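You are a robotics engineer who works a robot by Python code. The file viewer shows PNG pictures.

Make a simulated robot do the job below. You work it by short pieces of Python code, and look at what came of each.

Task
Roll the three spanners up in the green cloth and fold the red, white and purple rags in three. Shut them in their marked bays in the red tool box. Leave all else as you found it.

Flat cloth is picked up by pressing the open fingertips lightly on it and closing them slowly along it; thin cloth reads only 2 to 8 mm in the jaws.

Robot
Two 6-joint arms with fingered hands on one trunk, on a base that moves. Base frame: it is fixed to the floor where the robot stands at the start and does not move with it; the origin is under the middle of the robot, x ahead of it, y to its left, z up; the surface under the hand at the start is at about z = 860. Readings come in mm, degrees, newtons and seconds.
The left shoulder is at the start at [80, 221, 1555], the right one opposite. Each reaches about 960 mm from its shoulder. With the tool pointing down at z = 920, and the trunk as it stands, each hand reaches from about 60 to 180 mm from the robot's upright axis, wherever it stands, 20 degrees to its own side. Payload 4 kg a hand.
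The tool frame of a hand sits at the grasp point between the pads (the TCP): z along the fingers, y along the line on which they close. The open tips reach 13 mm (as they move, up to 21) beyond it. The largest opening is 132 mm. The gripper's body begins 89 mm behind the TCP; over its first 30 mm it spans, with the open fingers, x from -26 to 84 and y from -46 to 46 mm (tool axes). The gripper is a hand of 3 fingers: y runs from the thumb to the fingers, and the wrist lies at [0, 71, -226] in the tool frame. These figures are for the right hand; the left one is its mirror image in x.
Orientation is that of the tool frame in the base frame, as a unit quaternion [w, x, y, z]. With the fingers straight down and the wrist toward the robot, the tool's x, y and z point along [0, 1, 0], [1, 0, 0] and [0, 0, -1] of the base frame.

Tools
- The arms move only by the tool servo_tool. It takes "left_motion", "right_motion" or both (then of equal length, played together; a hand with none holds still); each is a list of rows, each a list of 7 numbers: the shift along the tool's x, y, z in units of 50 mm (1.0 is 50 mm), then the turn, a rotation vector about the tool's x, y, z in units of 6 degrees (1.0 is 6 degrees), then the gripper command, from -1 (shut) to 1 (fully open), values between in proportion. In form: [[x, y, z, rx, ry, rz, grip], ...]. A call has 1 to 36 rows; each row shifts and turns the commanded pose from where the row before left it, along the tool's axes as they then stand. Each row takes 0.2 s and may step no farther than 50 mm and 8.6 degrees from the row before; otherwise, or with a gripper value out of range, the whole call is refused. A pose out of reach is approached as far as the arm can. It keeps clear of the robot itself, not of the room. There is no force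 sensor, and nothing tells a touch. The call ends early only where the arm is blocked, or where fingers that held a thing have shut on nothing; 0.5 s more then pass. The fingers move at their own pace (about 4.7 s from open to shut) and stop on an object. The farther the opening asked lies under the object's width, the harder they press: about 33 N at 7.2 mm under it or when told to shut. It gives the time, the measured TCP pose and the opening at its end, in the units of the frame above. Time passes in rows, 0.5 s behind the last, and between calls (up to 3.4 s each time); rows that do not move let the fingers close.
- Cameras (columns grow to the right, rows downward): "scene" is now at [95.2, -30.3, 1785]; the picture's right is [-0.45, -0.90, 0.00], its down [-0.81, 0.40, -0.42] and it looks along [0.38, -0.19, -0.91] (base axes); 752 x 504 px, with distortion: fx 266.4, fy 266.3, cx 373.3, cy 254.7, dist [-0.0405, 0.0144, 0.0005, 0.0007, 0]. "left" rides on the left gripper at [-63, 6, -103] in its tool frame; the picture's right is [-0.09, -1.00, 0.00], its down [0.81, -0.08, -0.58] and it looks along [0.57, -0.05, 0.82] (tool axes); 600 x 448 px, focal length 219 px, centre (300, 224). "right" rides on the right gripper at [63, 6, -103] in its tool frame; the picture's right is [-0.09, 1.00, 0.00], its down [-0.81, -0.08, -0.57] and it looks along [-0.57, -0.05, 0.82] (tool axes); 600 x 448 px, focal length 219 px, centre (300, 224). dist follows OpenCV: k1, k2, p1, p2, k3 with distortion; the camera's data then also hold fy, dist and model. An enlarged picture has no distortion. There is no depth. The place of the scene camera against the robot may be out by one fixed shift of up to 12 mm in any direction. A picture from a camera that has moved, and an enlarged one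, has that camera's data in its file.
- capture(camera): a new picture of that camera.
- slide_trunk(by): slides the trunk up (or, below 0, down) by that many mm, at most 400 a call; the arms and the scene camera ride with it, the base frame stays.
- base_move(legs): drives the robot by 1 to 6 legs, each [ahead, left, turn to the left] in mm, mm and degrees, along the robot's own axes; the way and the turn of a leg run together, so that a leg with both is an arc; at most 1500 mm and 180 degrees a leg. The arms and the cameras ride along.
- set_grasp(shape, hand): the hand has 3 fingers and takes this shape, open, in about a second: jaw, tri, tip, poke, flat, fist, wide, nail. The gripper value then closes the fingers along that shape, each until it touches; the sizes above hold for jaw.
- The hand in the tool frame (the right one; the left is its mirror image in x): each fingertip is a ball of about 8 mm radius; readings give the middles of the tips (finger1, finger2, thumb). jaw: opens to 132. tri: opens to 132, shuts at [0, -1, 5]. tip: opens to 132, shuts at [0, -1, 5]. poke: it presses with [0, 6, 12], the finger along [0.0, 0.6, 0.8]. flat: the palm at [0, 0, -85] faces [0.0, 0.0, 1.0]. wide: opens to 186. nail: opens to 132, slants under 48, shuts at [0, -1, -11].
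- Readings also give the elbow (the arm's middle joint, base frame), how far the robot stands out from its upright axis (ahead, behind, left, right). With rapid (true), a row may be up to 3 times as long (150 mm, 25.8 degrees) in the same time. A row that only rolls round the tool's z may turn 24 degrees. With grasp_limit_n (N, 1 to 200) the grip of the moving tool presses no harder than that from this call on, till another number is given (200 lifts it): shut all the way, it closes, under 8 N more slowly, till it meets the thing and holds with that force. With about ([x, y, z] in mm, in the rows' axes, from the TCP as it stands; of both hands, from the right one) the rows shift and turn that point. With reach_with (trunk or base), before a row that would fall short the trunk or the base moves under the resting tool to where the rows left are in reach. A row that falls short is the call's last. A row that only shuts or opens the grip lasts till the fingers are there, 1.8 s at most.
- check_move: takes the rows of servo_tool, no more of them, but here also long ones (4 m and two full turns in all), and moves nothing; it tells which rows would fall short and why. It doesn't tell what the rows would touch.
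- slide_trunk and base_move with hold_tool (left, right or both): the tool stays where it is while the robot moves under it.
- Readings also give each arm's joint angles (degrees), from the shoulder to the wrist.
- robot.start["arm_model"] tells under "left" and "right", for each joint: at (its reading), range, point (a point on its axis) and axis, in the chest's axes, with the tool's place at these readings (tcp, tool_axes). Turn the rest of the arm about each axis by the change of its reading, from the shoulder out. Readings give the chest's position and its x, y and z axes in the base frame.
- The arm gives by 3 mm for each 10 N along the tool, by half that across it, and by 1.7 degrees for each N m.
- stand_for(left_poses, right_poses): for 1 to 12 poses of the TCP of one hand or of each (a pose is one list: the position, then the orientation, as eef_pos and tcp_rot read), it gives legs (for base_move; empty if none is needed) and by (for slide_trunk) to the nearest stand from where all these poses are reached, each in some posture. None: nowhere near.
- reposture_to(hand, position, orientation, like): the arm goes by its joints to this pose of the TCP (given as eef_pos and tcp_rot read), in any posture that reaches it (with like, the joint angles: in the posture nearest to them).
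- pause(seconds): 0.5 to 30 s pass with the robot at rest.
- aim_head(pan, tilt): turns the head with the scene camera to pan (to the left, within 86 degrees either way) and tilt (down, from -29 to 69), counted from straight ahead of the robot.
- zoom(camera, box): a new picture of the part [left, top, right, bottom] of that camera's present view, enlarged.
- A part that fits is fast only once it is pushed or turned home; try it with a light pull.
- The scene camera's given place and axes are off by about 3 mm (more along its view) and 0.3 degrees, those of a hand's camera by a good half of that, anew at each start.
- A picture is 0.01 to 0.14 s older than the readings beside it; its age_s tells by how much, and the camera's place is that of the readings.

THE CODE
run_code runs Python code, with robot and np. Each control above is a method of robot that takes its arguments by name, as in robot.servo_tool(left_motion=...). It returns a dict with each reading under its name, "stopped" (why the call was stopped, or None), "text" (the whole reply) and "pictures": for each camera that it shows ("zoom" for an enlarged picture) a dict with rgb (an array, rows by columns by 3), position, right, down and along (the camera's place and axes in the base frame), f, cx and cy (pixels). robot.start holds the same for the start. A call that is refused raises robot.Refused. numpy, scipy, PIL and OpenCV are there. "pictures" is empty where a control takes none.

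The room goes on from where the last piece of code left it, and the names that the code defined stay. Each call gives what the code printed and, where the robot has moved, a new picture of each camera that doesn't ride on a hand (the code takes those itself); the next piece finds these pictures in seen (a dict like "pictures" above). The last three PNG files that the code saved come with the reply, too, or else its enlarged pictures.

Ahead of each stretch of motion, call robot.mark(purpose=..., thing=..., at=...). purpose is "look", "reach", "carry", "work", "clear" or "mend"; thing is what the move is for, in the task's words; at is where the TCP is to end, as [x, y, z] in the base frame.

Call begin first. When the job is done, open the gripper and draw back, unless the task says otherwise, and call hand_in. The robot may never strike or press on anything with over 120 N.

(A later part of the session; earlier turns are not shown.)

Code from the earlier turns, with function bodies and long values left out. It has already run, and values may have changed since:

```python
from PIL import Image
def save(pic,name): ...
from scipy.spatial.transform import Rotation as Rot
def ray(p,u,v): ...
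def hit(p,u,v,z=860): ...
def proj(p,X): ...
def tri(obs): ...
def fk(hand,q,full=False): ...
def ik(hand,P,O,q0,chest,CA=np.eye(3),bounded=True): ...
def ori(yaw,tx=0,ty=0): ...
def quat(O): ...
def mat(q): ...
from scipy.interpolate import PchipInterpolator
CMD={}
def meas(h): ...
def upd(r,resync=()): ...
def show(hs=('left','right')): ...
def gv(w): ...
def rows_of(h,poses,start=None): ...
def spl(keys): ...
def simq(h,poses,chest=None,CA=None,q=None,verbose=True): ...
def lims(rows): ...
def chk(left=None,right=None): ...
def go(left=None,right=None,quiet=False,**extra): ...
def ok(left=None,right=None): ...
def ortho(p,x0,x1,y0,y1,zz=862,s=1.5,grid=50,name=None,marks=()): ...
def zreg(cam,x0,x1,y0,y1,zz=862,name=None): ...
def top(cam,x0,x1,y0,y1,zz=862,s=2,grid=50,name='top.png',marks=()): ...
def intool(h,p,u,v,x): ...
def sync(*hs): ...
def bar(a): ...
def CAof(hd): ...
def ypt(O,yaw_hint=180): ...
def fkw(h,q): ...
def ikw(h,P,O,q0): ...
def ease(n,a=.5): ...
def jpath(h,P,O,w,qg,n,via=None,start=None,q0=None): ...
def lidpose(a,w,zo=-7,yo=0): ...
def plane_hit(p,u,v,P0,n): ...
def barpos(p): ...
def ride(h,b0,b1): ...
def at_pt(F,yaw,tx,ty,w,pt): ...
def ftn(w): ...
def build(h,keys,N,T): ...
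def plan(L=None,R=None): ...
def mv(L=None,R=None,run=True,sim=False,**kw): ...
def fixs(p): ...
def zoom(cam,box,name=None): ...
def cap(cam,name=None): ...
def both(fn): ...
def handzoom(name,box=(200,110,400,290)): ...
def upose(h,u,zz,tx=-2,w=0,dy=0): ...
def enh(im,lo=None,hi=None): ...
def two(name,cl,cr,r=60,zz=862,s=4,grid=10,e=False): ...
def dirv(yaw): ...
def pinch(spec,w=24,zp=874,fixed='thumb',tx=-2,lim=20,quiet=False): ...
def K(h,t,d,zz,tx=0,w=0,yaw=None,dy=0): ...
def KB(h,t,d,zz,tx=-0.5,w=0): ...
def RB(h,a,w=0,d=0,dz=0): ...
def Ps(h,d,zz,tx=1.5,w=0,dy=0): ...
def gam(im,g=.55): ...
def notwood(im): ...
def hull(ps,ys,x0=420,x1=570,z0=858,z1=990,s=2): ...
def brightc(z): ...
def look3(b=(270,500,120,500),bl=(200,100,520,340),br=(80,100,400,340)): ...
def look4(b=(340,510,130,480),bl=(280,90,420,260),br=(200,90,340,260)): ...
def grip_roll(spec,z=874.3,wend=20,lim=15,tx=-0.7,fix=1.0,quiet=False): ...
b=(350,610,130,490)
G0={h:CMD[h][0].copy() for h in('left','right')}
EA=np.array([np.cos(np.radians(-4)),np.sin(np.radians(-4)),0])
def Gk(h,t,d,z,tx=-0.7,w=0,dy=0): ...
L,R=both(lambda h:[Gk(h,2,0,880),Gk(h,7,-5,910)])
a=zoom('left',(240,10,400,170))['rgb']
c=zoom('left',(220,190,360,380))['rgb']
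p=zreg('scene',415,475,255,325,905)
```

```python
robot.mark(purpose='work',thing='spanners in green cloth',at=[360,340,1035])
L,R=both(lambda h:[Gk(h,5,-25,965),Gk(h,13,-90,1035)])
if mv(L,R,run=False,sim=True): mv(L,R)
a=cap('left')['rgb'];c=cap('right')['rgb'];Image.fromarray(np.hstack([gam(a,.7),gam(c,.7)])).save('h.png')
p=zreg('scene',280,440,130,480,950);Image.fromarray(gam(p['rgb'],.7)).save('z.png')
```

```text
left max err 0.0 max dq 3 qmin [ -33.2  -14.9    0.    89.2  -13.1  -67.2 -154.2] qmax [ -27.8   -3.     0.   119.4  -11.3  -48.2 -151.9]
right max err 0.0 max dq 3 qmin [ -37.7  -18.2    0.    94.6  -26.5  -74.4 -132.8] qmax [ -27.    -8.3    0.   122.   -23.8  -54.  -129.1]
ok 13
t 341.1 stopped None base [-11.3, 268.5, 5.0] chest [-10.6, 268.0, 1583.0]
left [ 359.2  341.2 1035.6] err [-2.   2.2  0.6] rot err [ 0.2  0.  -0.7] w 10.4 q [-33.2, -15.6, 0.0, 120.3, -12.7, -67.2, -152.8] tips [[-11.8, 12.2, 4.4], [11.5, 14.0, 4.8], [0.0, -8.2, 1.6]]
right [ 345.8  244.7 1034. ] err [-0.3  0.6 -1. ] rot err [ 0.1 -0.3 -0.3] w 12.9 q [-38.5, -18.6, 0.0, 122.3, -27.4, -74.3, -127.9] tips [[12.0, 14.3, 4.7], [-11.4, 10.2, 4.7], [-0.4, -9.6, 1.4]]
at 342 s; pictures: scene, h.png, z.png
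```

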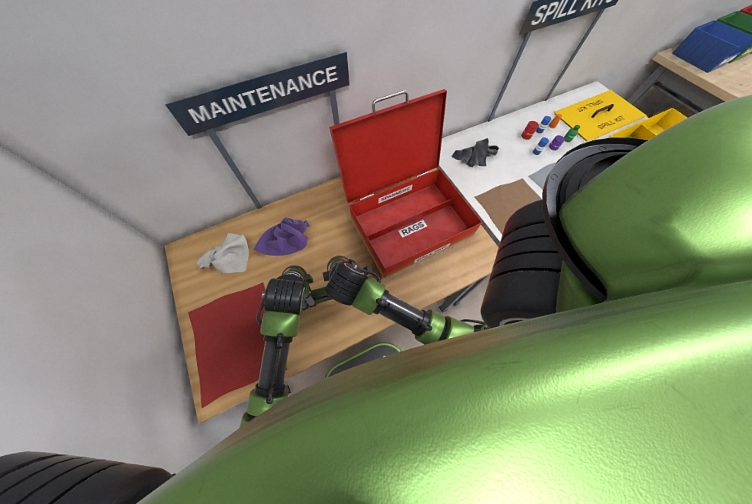

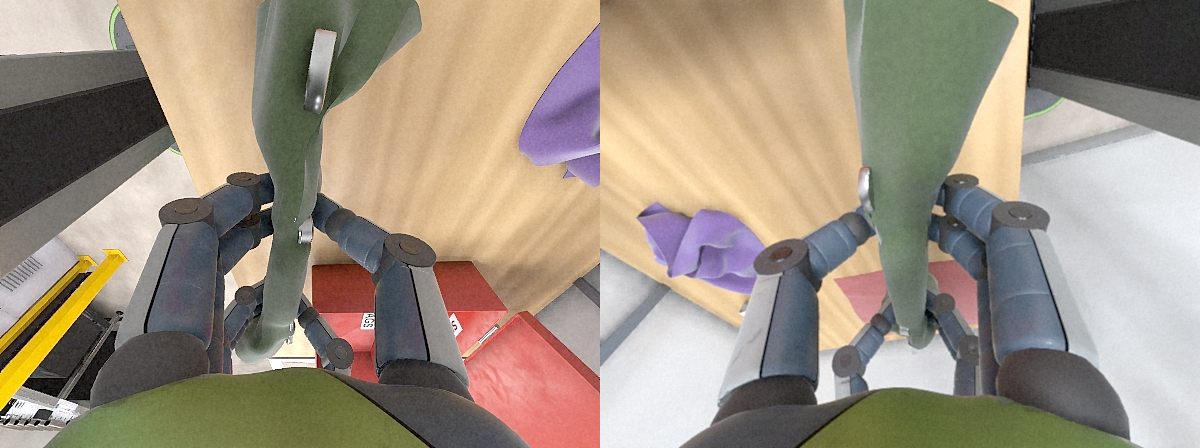

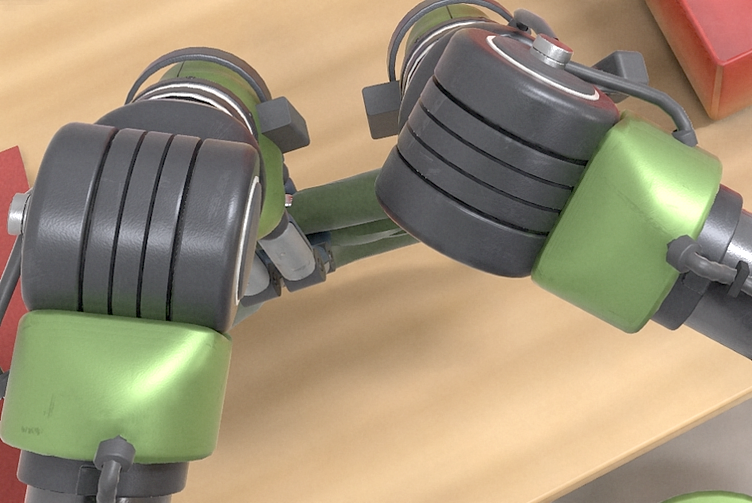

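```python
pl=cap('left');print(np.round(pl['position']))
for z in(862,880,900,930,960): print(z,np.round(hit(pl,420,30,z)),np.round(hit(pl,378,67,z)),np.round(hit(pl,412,0,z)))
a=zoom('left',(230,0,450,160))['rgb'];Image.fromarray(gam(a,.7)).save('h.png')
cap('scene','s.png');p=zreg('scene',300,480,400,520,900);Image.fromarray(gam(p['rgb'],.7)).save('z.png')
```

```text
[ 360.  412. 1132.]
862 [463. 423. 862.] [432. 395. 862.] [449. 442. 862.]
880 [456. 422. 880.] [427. 396. 880.] [443. 440. 880.]
900 [449. 422. 900.] [422. 397. 900.] [437. 438. 900.]
930 [437. 420. 930.] [414. 399. 930.] [427. 435. 930.]
960 [426. 419. 960.] [406. 401. 960.] [417. 431. 960.]
at 344 s; pictures: h.png, s.png, z.png
```

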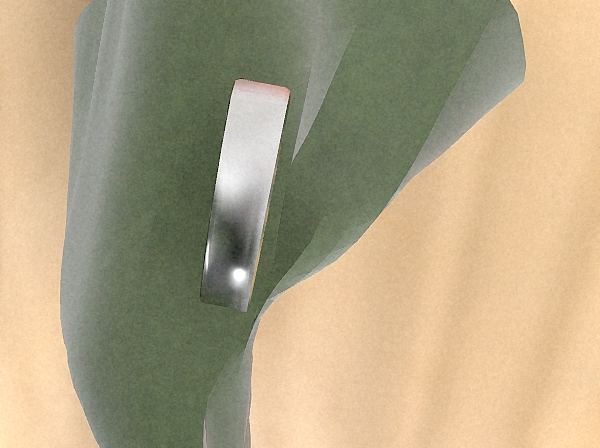

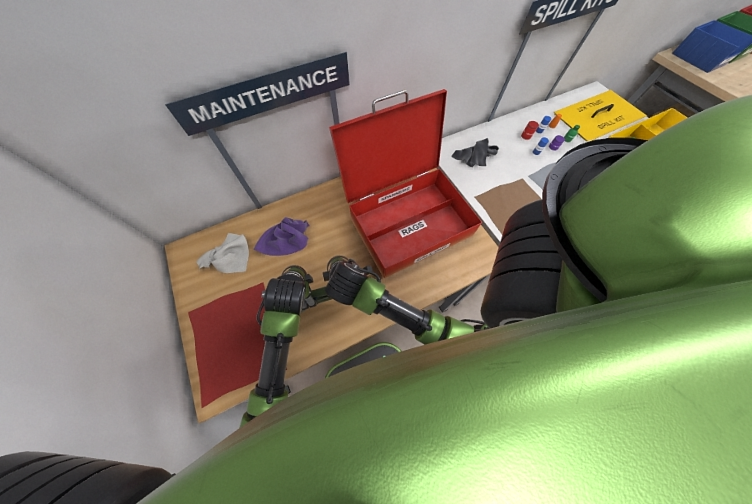

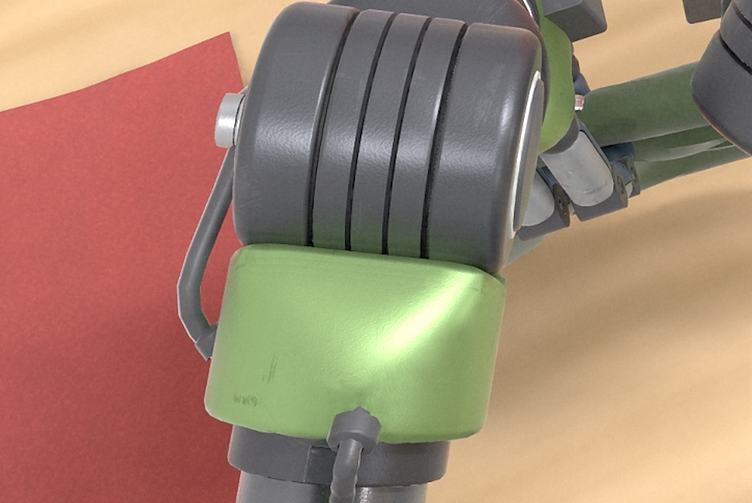

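```python
EB=np.array([-EA[1],EA[0],0])
H0={h:(CMD[h][0].copy(),CMD[h][1].copy()) for h in('left','right')}
# pivot: line through the finger tips
F0={h:H0[h][0]+H0[h][1]@np.array([0,13,5.]) for h in H0}
Fm=(F0['left']+F0['right'])/2;print(Fm)
def rigid(h,d,zf,th,w=0,wg=12):
    Rm=Rot.from_rotvec(-np.radians(th)*EB).as_matrix();P,O=H0[h]
    c=Fm+EA*d;c[2]=zf;O2=Rm@O;P2=c+Rm@(P-Fm)
    if w>wg: P2=P2-O2[:,1]*(w-wg)/2
    return (P2,O2,w)
print(np.round(rigid('left',0,900,38)[1][:,2],2))
def rpath(keys):
    K=np.array(keys,float);f=PchipInterpolator(K[:,0],K[:,1:],axis=0)
    V=f(np.arange(1,int(K[-1,0])+1));return both(lambda h:[rigid(h,*v) for v in V])
L,R=rpath([(0,0,Fm[2],0,0),(5,-50,1012,0,0),(9,-5,992,0,0),(15,95,935,8,0),(20,160,888,24,0),(24,172,874,37,0)])
for h,p in(('left',L),('right',R)): simq(h,p,verbose=False)
print(ok(L,R),np.round(L[-1][0]),np.round(R[-1][0]))
```

```text
[ 340.6  292.6 1030.2]
[ 0.6 -0.1 -0.8]
left max err 0.0 max dq 21 qmin [ -38.   -22.1    0.    65.9 -121.9  -66.5 -151.6] qmax [-28.1  -1.2   0.  122.4 -13.5 -15.6 -47.3]
right max err 0.0 max dq 10 qmin [ -46.6  -23.4    0.    69.  -102.3  -75.3 -128.1] qmax [-27.6  -5.2   0.  123.5 -27.2 -32.8 -59.1]
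True [526. 327. 888.] [513. 232. 883.]
at 344 s; pictures: scene
```

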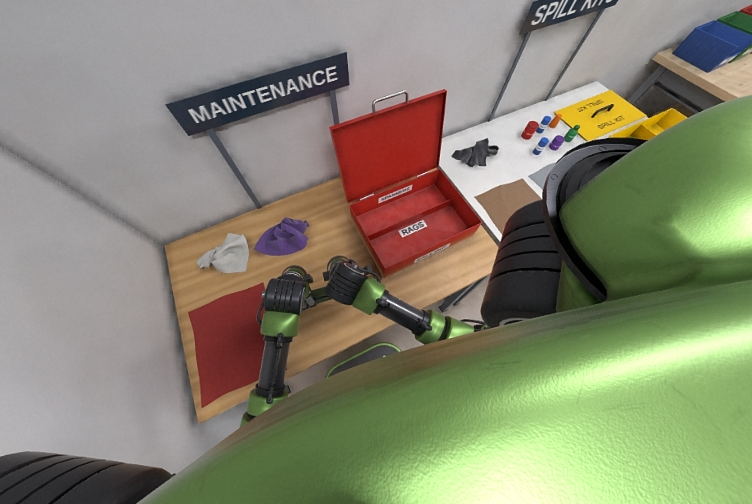

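```python
EB=F0['left']-F0['right'];EB[2]=0;EB/=np.linalg.norm(EB);EA=np.array([EB[1],-EB[0],0]);print(EA)
L,R=rpath([(0,0,Fm[2],0,0),(5,-50,1012,0,0),(9,-5,992,0,0),(15,95,935,5,0),(19,148,897,14,0),(24,168,880,25,0),(28,172,874,33,0)])
for h,p in(('left',L),('right',R)): simq(h,p,verbose=False)
print(np.round(L[-1][0]),np.round(R[-1][0]))
robot.mark(purpose='work',thing='spanners in green cloth',at=L[-1][0].tolist())
if ok(L,R): go(L,R)
a=cap('left')['rgb'];c=cap('right')['rgb'];Image.fromarray(np.hstack([gam(a,.7),gam(c,.7)])).save('h.png')
b=(350,610,110,490);p=zreg('scene',*b,870);Image.fromarray(enh(ortho(p,*b,866,2.5,25))).save('o.png')
```

```text
[ 1.  -0.2  0. ]
left max err 0.0 max dq 13 qmin [ -37.1  -22.5    0.    66.3 -109.6  -66.4 -151.5] qmax [-28.4   1.    0.  122.6 -13.4 -14.4 -56.8]
right max err 0.0 max dq 6 qmin [ -47.1  -22.8    0.    72.9  -91.5  -75.7 -130.7] qmax [-24.6  -5.7   0.  123.2 -26.5 -32.7 -72.4]
[526. 313. 885.] [511. 218. 885.]
t 350.7 stopped None base [-11.3, 268.5, 5.0] chest [-8.9, 268.0, 1583.0]
left [524.1 313.4 884.8] err [-2.3  0.9 -0.3] rot err [ 0.1  0.3 -0.7] w 10.4 q [-29.9, -1.4, 0.0, 68.2, -108.2, -15.2, -58.6] tips [[-11.8, 12.2, 4.4], [11.5, 14.0, 4.8], [0.0, -8.2, 1.6]]
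right [511.3 217.3 884.2] err [ 0.  -0.3 -1. ] rot err [-0.2  0.1  0. ] w 12.9 q [-29.8, -6.6, 0.0, 73.6, -91.5, -35.8, -72.4] tips [[12.0, 14.3, 4.7], [-11.4, 10.2, 4.7], [-0.4, -9.6, 1.4]]
at 351 s; pictures: scene, h.png, o.png
```

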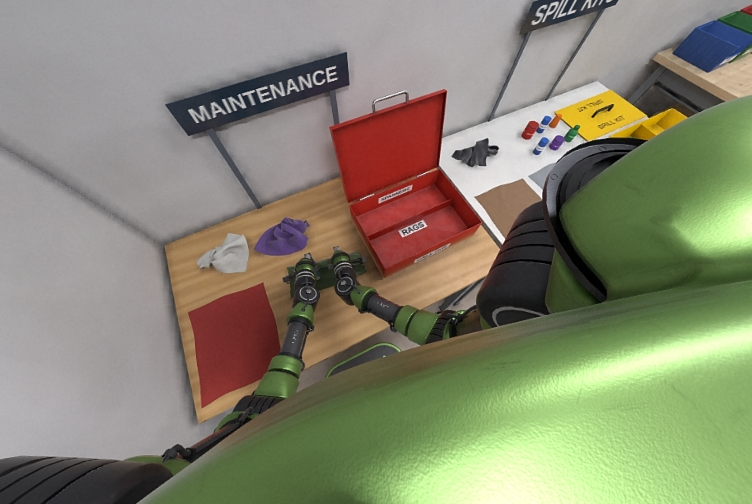

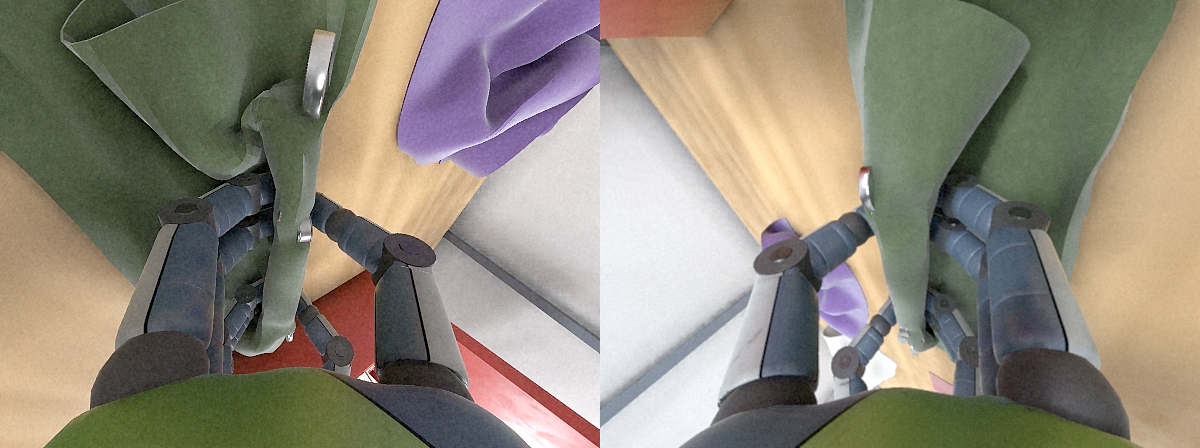

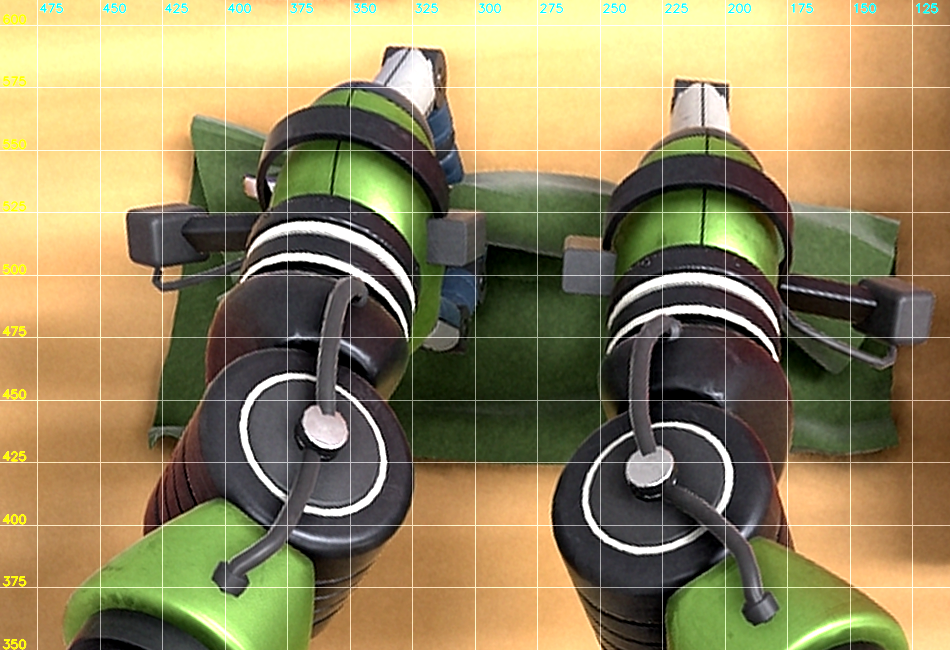

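```python
L,R=rpath([(0,172,874,33,0),(3,172,874,33,16),(6,168,874.5,33,30),(10,145,875,33,38),(14,112,880,32,42),(19,85,925,20,46),(23,75,965,8,50)])
robot.mark(purpose='clear',thing='spanners in green cloth',at=L[-1][0].tolist())
# hands part a little as they rise
for i in range(14,23):
    k=(i-13)/9;L[i]=(L[i][0]+EB*45*k,L[i][1],L[i][2]);R[i]=(R[i][0]-EB*20*k,R[i][1],R[i][2])
for h,p in(('left',L),('right',R)): simq(h,p,verbose=False)
if ok(L,R): go(L,R)
a=cap('left')['rgb'];c=cap('right')['rgb'];Image.fromarray(np.hstack([gam(a,.7),gam(c,.7)])).save('h.png')
b=(390,590,110,460)
ps={c:zreg(c,*b,866) for c in('scene','left','right')}
Image.fromarray(np.vstack([gam(ortho(ps[c],*b,868,2.5,25),.7) for c in ps])).save('o2.png')
```

```text
left max err 0.0 max dq 19 qmin [ -32.2  -11.4    0.    66.6 -109.3  -46.2 -161.2] qmax [-21.9  -0.1   0.  100.8  -8.1 -15.6 -57.1]
right max err 0.0 max dq 8 qmin [ -36.2  -15.7    0.    73.2  -91.5  -53.6 -132.9] qmax [-25.6  -6.    0.  106.5 -28.8 -34.8 -72.4]
t 356.1 stopped None base [-11.3, 268.5, 5.0] chest [-9.3, 268.0, 1583.0]
left [459.2 371.5 973.8] err [-1.2  0.8 -0.2] rot err [-0.1 -0.1 -0.5] w 47.4 q [-21.8, -8.6, 0.0, 101.8, -7.4, -45.9, -161.9] tips [[-11.3, 32.9, 6.6], [12.6, 31.6, 5.7], [0.1, -33.9, 4.7]]
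right [434.8 211.1 973. ] err [-0.2  0.5 -1. ] rot err [-0.  -0.  -0.3] w 48.5 q [-26.3, -14.3, 0.0, 106.9, -29.6, -53.8, -131.9] tips [[11.3, 32.8, 4.8], [-12.2, 33.5, 6.3], [0.0, -33.7, 4.5]]
at 357 s; pictures: scene, h.png, o2.png
```

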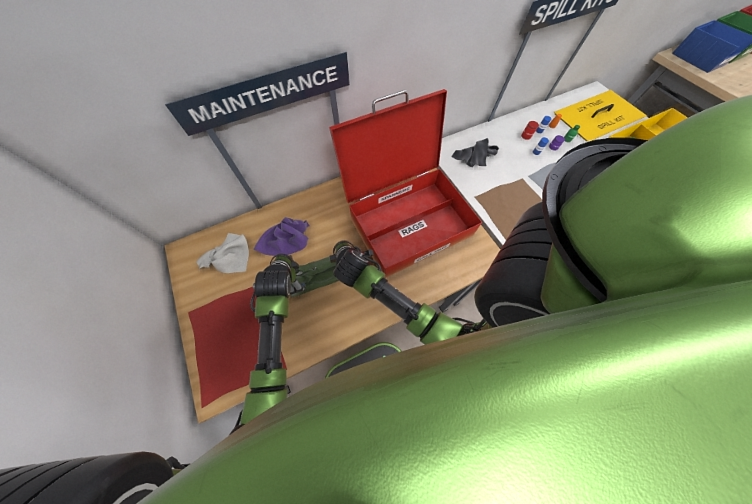

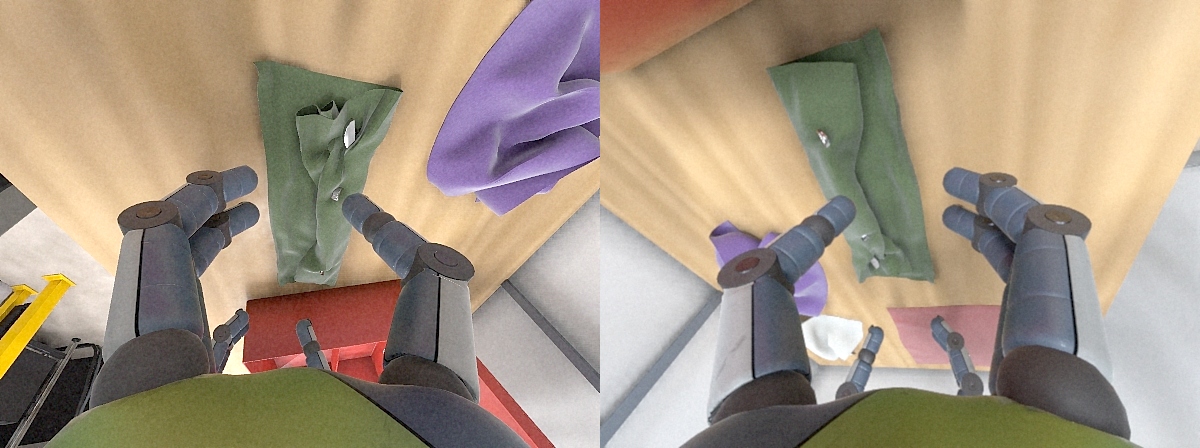

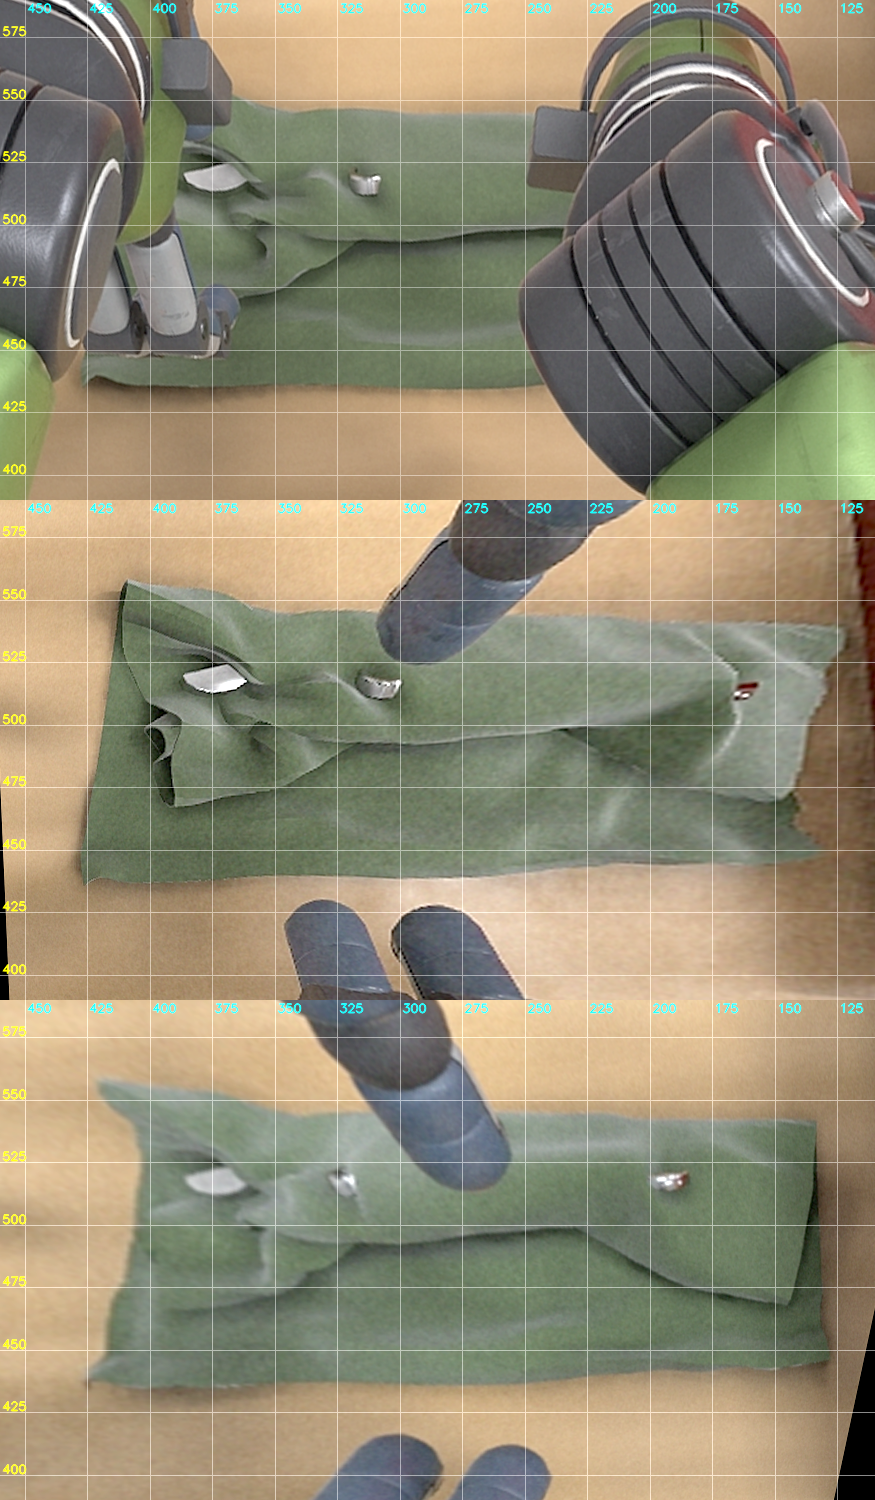

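```python
a=zoom('left',(240,40,420,175))['rgb'];c=zoom('right',(150,10,330,145))['rgb']
Image.fromarray(np.hstack([gam(a,.6),gam(c,.6)])).save('h.png')
a=zoom('left',(245,45,305,90))['rgb'];c=zoom('right',(240,20,300,65))['rgb']
Image.fromarray(np.hstack([gam(a,.6),gam(c,.6)])).save('h2.png')
p=zreg('scene',425,560,230,400,870);Image.fromarray(gam(p['rgb'],.6)).save('z.png')
```

```text
at 361 s; pictures: h.png, h2.png, z.png
```

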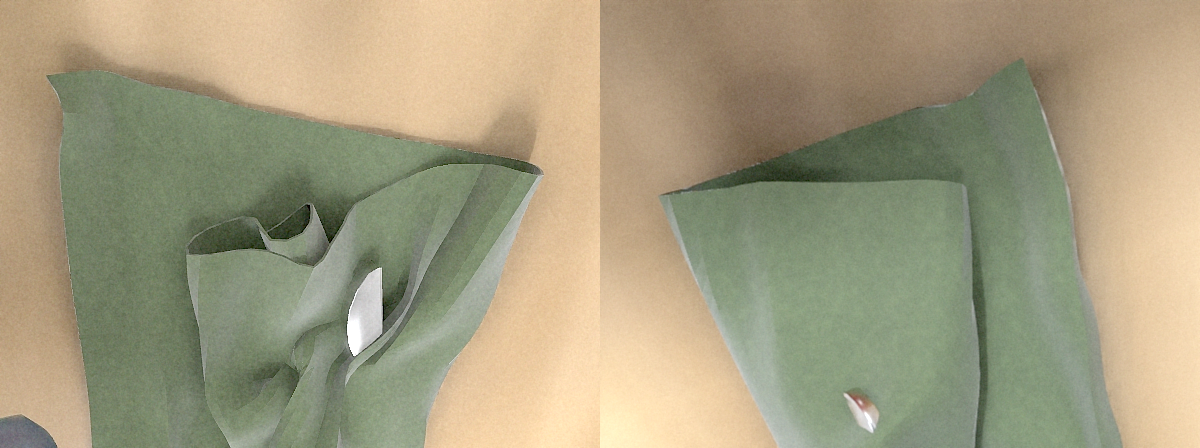

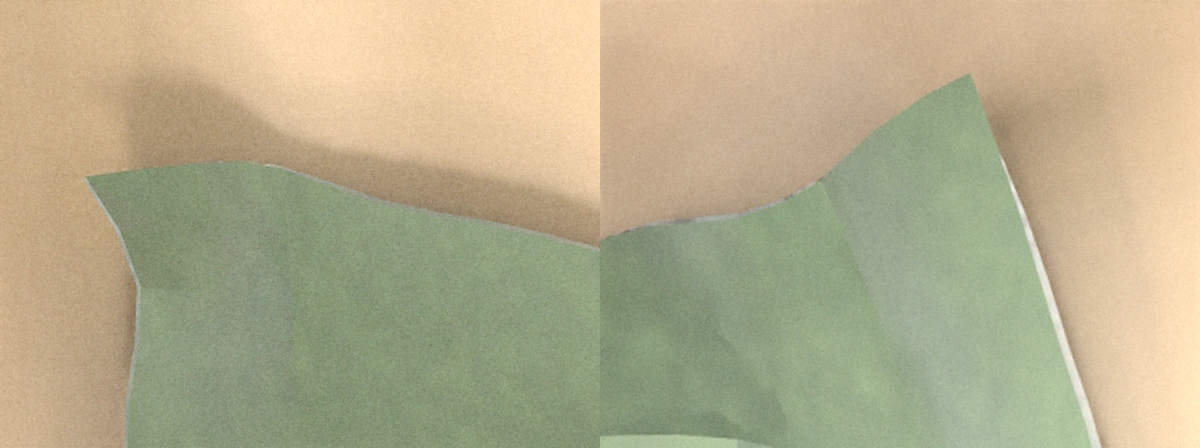

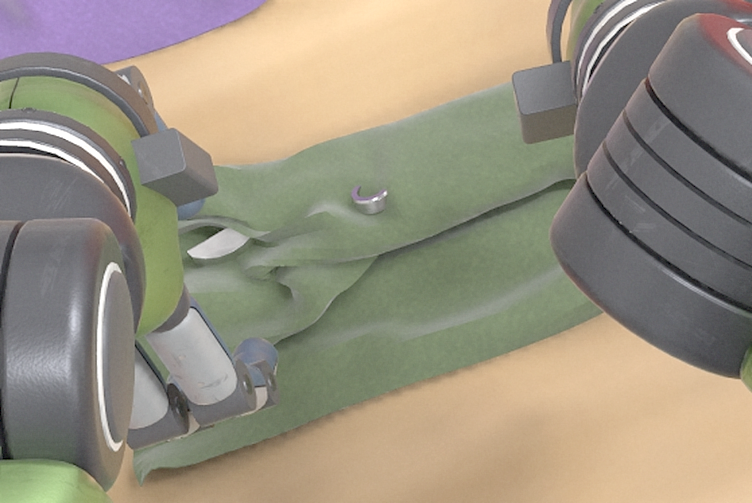

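```python
def FP(h,fx,fy,fz,th,w,hd=0,ty=5):
    """pose from the finger-tip middle; hd: heading of the cross direction; th: tilt about the roll's axis"""
    O=Rot.from_euler('z',hd,degrees=True).as_matrix()@Rot.from_rotvec([0,-np.radians(th),0]).as_matrix()@ori(180,0,ty if h=='left' else -ty)
    return (np.array([fx,fy,fz])-O@np.array([0,w/2+8.3,5.]),O,w)
for h,y in(('left',298),('right',204)):
    P,O,w=FP(h,484,y,900,-1,52);print(P,ypt(O,180))
robot.mark(purpose='reach',thing='spanners in green cloth',at=[518,298,905])
L=[(4,495,322,945,-178,2,4,52),(9,518.5,298.5,905,-180,-1,5,52)]
R=[(4,485,206,945,178,2,-4,52),(9,518.5,203.5,905,180,-1,-5,52)]
if mv(L,R,run=False,sim=True): mv(L,R)
a=cap('left')['rgb'];c=cap('right')['rgb'];Image.fromarray(np.hstack([gam(a,.7),gam(c,.7)])).save('h.png')
two('t.png',(505,330),(505,180),r=75,zz=868,s=4,grid=10,e=True)
```

```text
[518.4 298.4 904.4] [180.  -1.   5.]
[518.4 203.6 904.4] [180.  -1.  -5.]
left max err 0.0 max dq 7 qmin [ -29.1   -4.5    0.    69.4  -18.2  -50.3 -155.3] qmax [ -24.5   11.3    0.    96.9  -12.5  -43.9 -145. ]
right max err 0.0 max dq 6 qmin [ -23.1  -11.3    0.    80.4  -25.2  -52.9 -153.4] qmax [ -14.3    2.4    0.   103.5  -11.8  -45.1 -137.6]
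ok 9
t 363.3 stopped None base [-11.3, 268.5, 5.0] chest [-8.2, 267.8, 1583.0]
left [516.2 299.4 904.9] err [-2.3  0.9 -0.1] rot err [ 0.1  0.1 -0.7] w 49.6 q [-28.7, 10.1, 0.0, 71.4, -15.5, -44.5, -147.6] tips [[-11.3, 32.9, 6.6], [12.4, 34.4, 6.2], [0.4, -34.0, 4.3]]
right [518.8 203.1 904.3] err [ 0.3 -0.4 -0.7] rot err [ 0.2 -0.3 -0.3] w 50.4 q [-14.6, 1.5, 0.0, 81.6, -12.3, -44.9, -152.6] tips [[11.5, 34.4, 4.3], [-12.6, 34.1, 5.4], [-0.5, -35.6, 3.6]]
at 364 s; pictures: scene, h.png, t.png
```

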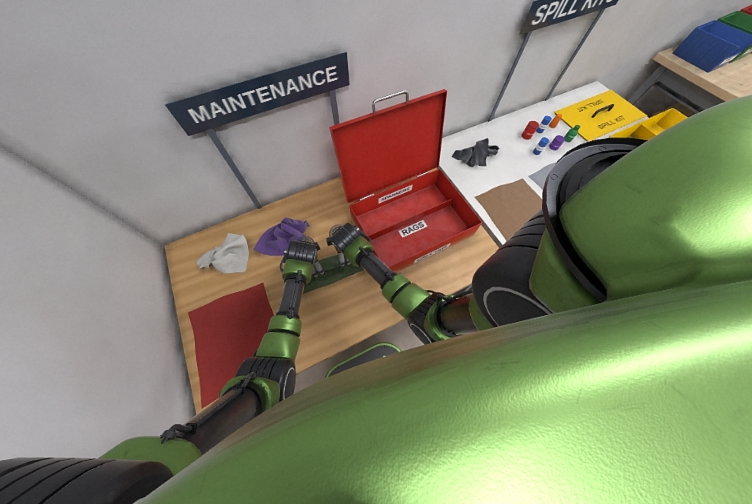

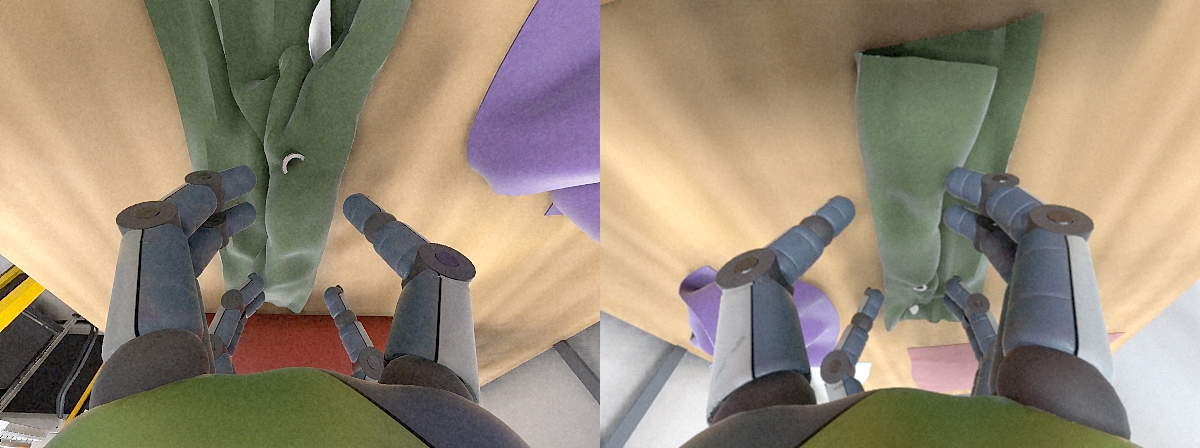

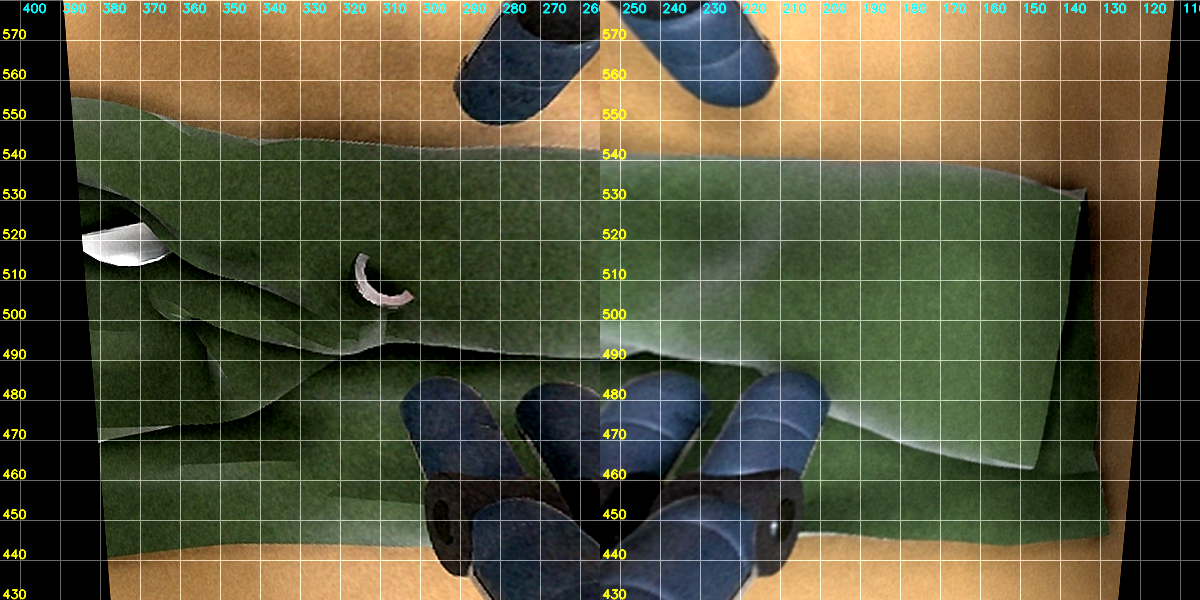

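```python
FX={'left':(485,298),'right':(482,204)}
def fpath(keys,hd=0,wmin=12):
    """keys: (row, dx, fz, tilt, w)"""
    K=np.array(keys,float);f=PchipInterpolator(K[:,0],K[:,1:],axis=0);V=f(np.arange(1,int(K[-1,0])+1));e=dirv(180+hd)
    def one(h):
        out=[]
        for dx,fz,th,w in V:
            P,O,_=FP(h,FX[h][0]+e[0]*dx,FX[h][1]+e[1]*dx,fz,th,max(w,wmin),hd);out.append((P,O,max(w,0)))
        return out
    return both(one)
L,R=fpath([(0,0,900,-1,52),(3,0,876,-2.5,52),(4,0,871.6,-2.5,52),(5,0,871.5,-2.3,48),(9,0,871.5,0,29),(13,0,871.7,7,10),(15,0,872,10,0),(16,0,872,10,0)])
robot.mark(purpose='work',thing='spanners in green cloth',at=L[-1][0].tolist())
if ok(L,R): go(L,R,grasp_limit_n=9)
a=cap('left')['rgb'];c=cap('right')['rgb'];Image.fromarray(np.hstack([gam(a,.7),gam(c,.7)])).save('h.png')
b=(400,600,110,460);p=zreg('scene',*b,870);Image.fromarray(enh(ortho(p,*b,866,2.5,25))).save('o.png')
```

```text
t 367.8 stopped None base [-11.3, 268.5, 5.0] chest [-9.2, 268.0, 1583.1]
left [495.5 299.1 879.6] err [-2.7  0.7  0.2] rot err [ 0.2  0.3 -0.5] w 14.0 q [-32.5, 3.1, 0.0, 72.7, -32.7, -32.2, -130.7] tips [[-12.0, 11.2, 4.4], [12.2, 12.0, 3.4], [-0.1, -11.3, 1.9]]
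right [495.3 204.6 879. ] err [ 0.1  1.  -0.4] rot err [ 0.  -0.1 -0. ] w 19.2 q [-18.6, -5.6, 0.0, 81.9, -28.9, -30.7, -136.0] tips [[12.3, 16.0, 4.2], [-12.5, 15.8, 5.4], [-0.3, -14.4, 2.6]]
at 368 s; pictures: scene, h.png, o.png
```

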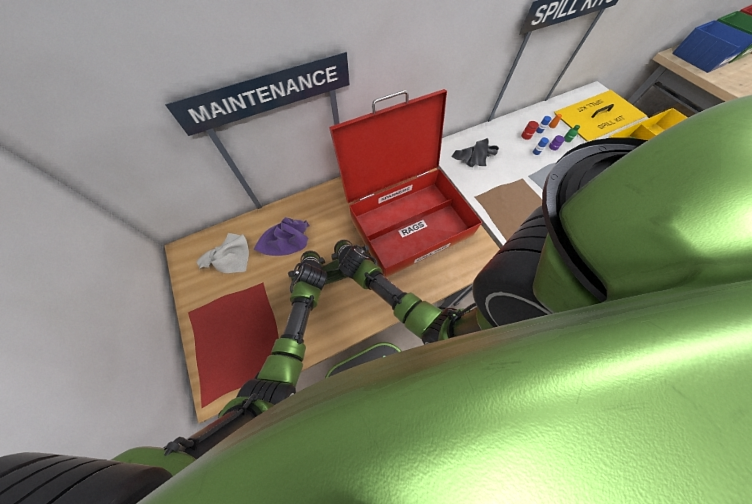

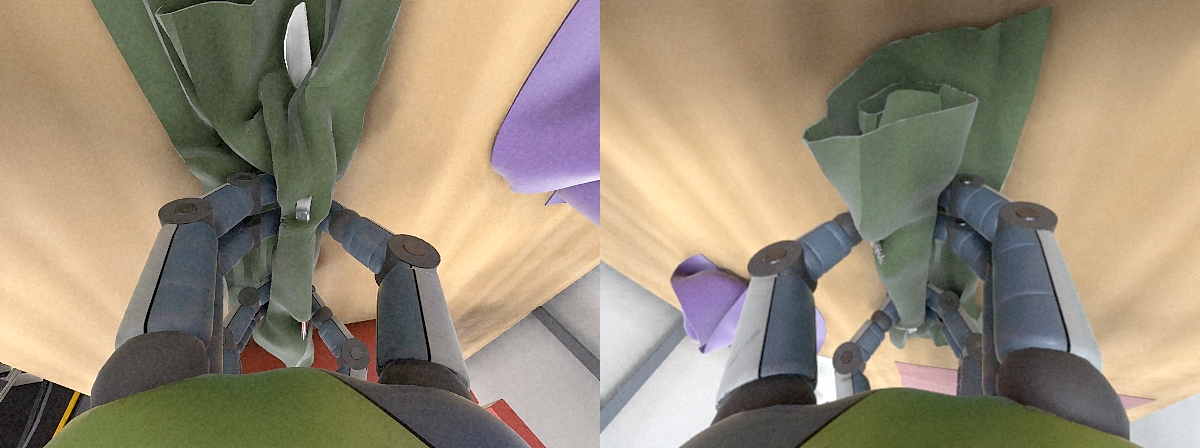

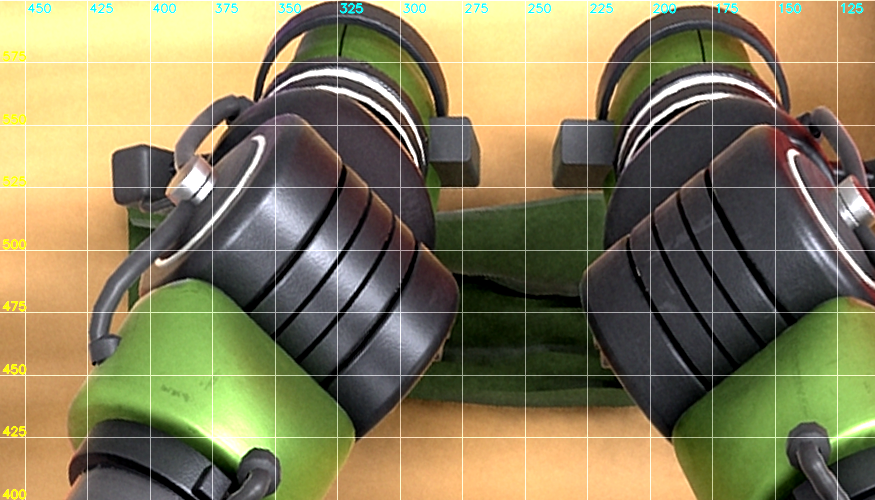

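```python
L,R=fpath([(0,0,872,10,0),(4,0,872.5,21,0),(9,0,873,33,0),(12,0,873,39,0)],wmin=14)
L2,R2=fpath([(0,0,873,39,14),(3,-3,873,39,24),(6,-18,873.3,37,28),(10,-48,873.5,30,28),(14,-78,875,22,30),(17,-95,895,18,36),(22,-100,960,10,46)],wmin=14)
for i in range(15,22):
    k=(i-14)/7;L2[i]=(L2[i][0]+np.array([0,50*k,0]),L2[i][1],L2[i][2]);R2[i]=(R2[i][0]-np.array([0,20*k,0]),R2[i][1],R2[i][2])
L+=L2;R+=R2
for h,p in(('left',L),('right',R)): simq(h,p,verbose=False)
print([round(float((P+O@np.array([0,-max(w,14)/2-9,3.7]))[2]-8-861.3),1) for P,O,w in L])
robot.mark(purpose='work',thing='spanners in green cloth',at=L[25][0].tolist())
if ok(L,R): go(L,R)
a=cap('left')['rgb'];c=cap('right')['rgb'];Image.fromarray(np.hstack([gam(a,.7),gam(c,.7)])).save('h.png')
b=(380,560,110,460)
ps={c:zreg(c,*b,866) for c in('scene','left','right')}
Image.fromarray(np.vstack([gam(ortho(ps[c],*b,870,2.5,25),.7) for c in ps])).save('o2.png')
```

```text
left max err 0.0 max dq 8 qmin [ -42.7  -14.1    0.    65.3 -112.9  -45.3 -143.2] qmax [-31.1   3.    0.  105.  -22.9 -25.6 -52.5]
right max err 0.0 max dq 10 qmin [ -29.5  -21.3    0.    74.2 -117.2  -44.1 -141.8] qmax [-18.8  -6.2   0.  110.4 -23.8 -22.  -49.4]
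[11.1, 12.7, 14.2, 15.6, 17.0, 18.4, 19.6, 20.8, 21.8, 22.8, 23.6, 24.4, 27.0, 29.1, 30.7, 31.8, 32.4, 32.3, 31.6, 30.5, 29.2, 28.0, 26.8, 25.8, 25.0, 24.6, 27.7, 35.0, 43.4, 52.2, 62.7, 74.7, 88.2, 103.0]
t 375.6 stopped None base [-11.3, 268.5, 5.0] chest [-10.2, 267.9, 1583.0]
left [412.5 349.7 970.5] err [-2.5  1.3  0.2] rot err [ 0.   0.1 -0.6] w 45.9 q [-31.1, -14.9, 0.0, 106.1, -22.4, -45.0, -144.0] tips [[-12.7, 31.1, 4.7], [12.0, 30.8, 6.2], [-0.2, -31.3, 4.7]]
right [411.3 184.  969.8] err [-0.7  0.4 -0.5] rot err [ 0.1 -0.6 -0.3] w 45.6 q [-22.3, -21.5, 0.0, 110.8, -25.5, -43.8, -139.8] tips [[11.5, 31.0, 5.3], [-12.1, 31.5, 5.7], [0.4, -32.1, 4.5]]
at 376 s; pictures: scene, h.png, o2.png
```

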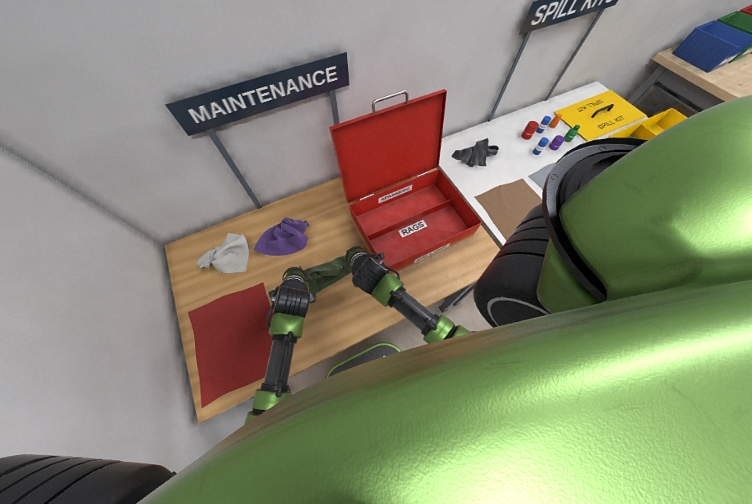

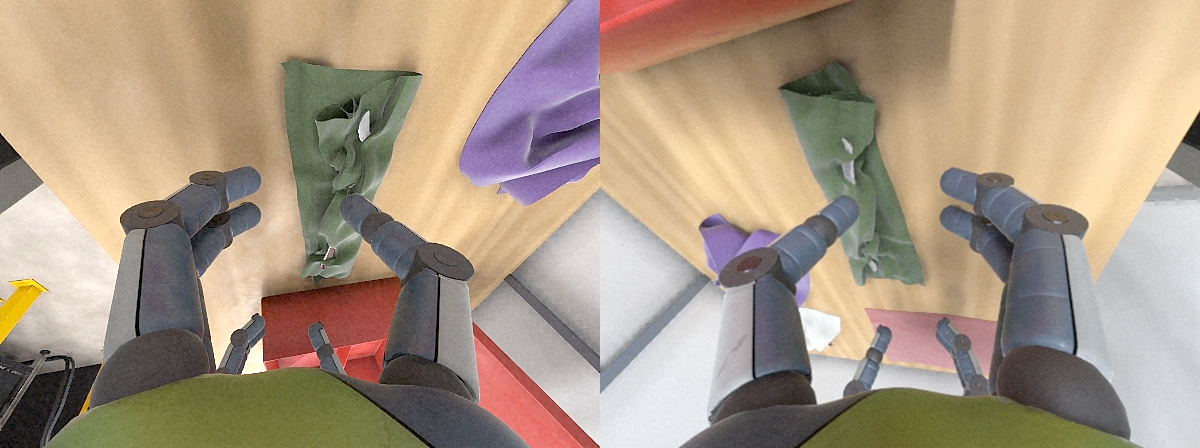

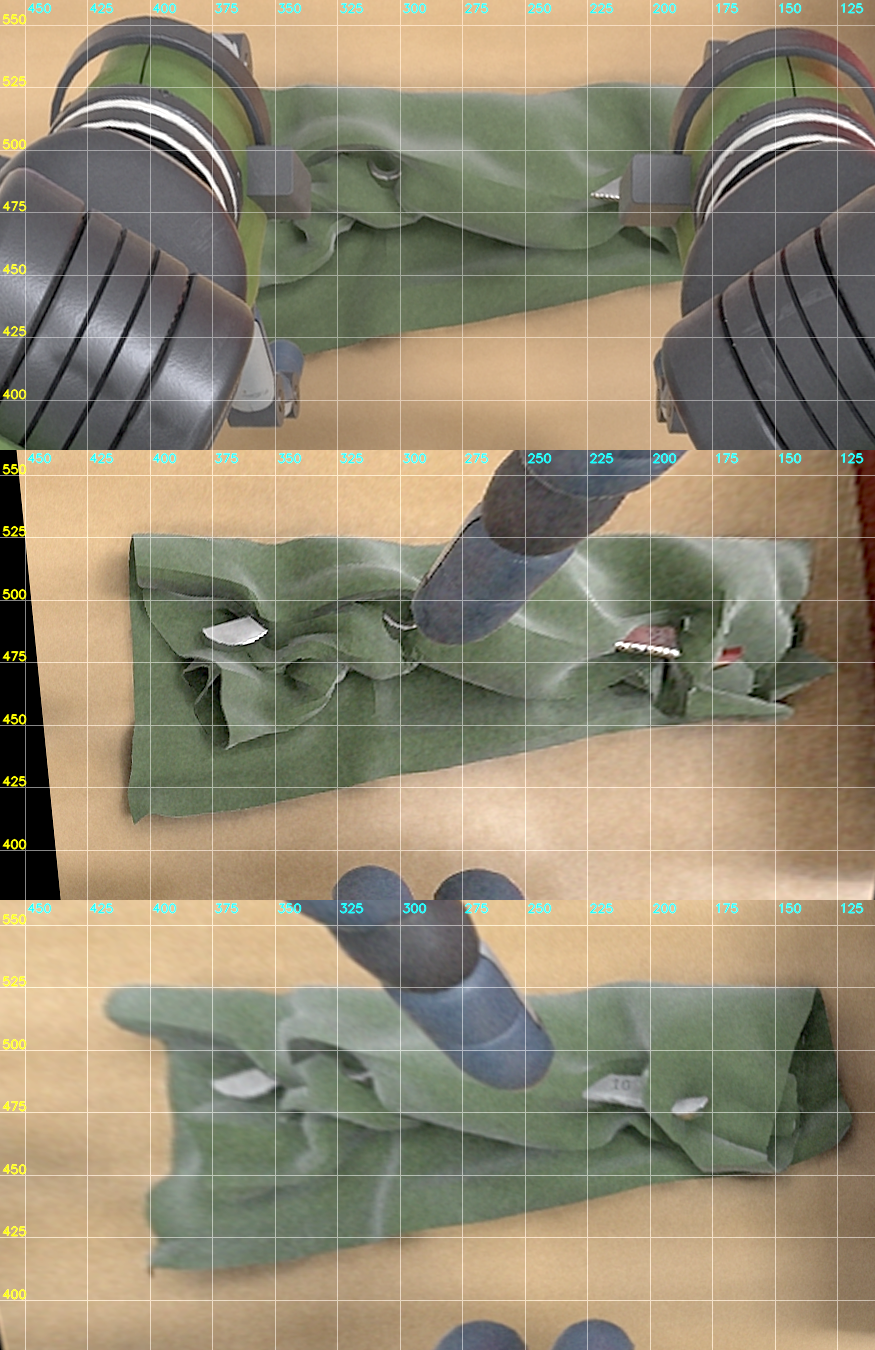

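```python
a=zoom('left',(290,80,410,200))['rgb'];c=zoom('right',(190,110,310,230))['rgb']
Image.fromarray(np.hstack([gam(a,.6),gam(c,.6)])).save('h.png')
a=zoom('left',(290,170,380,290))['rgb'];c=zoom('right',(170,50,300,150))['rgb']
Image.fromarray(np.hstack([gam(a,.6),gam(c,.6)])).save('h2.png')
p=zreg('scene',450,530,205,345,875);Image.fromarray(gam(p['rgb'],.6)).save('z.png')
```

```text
at 380 s; pictures: h.png, h2.png, z.png
```

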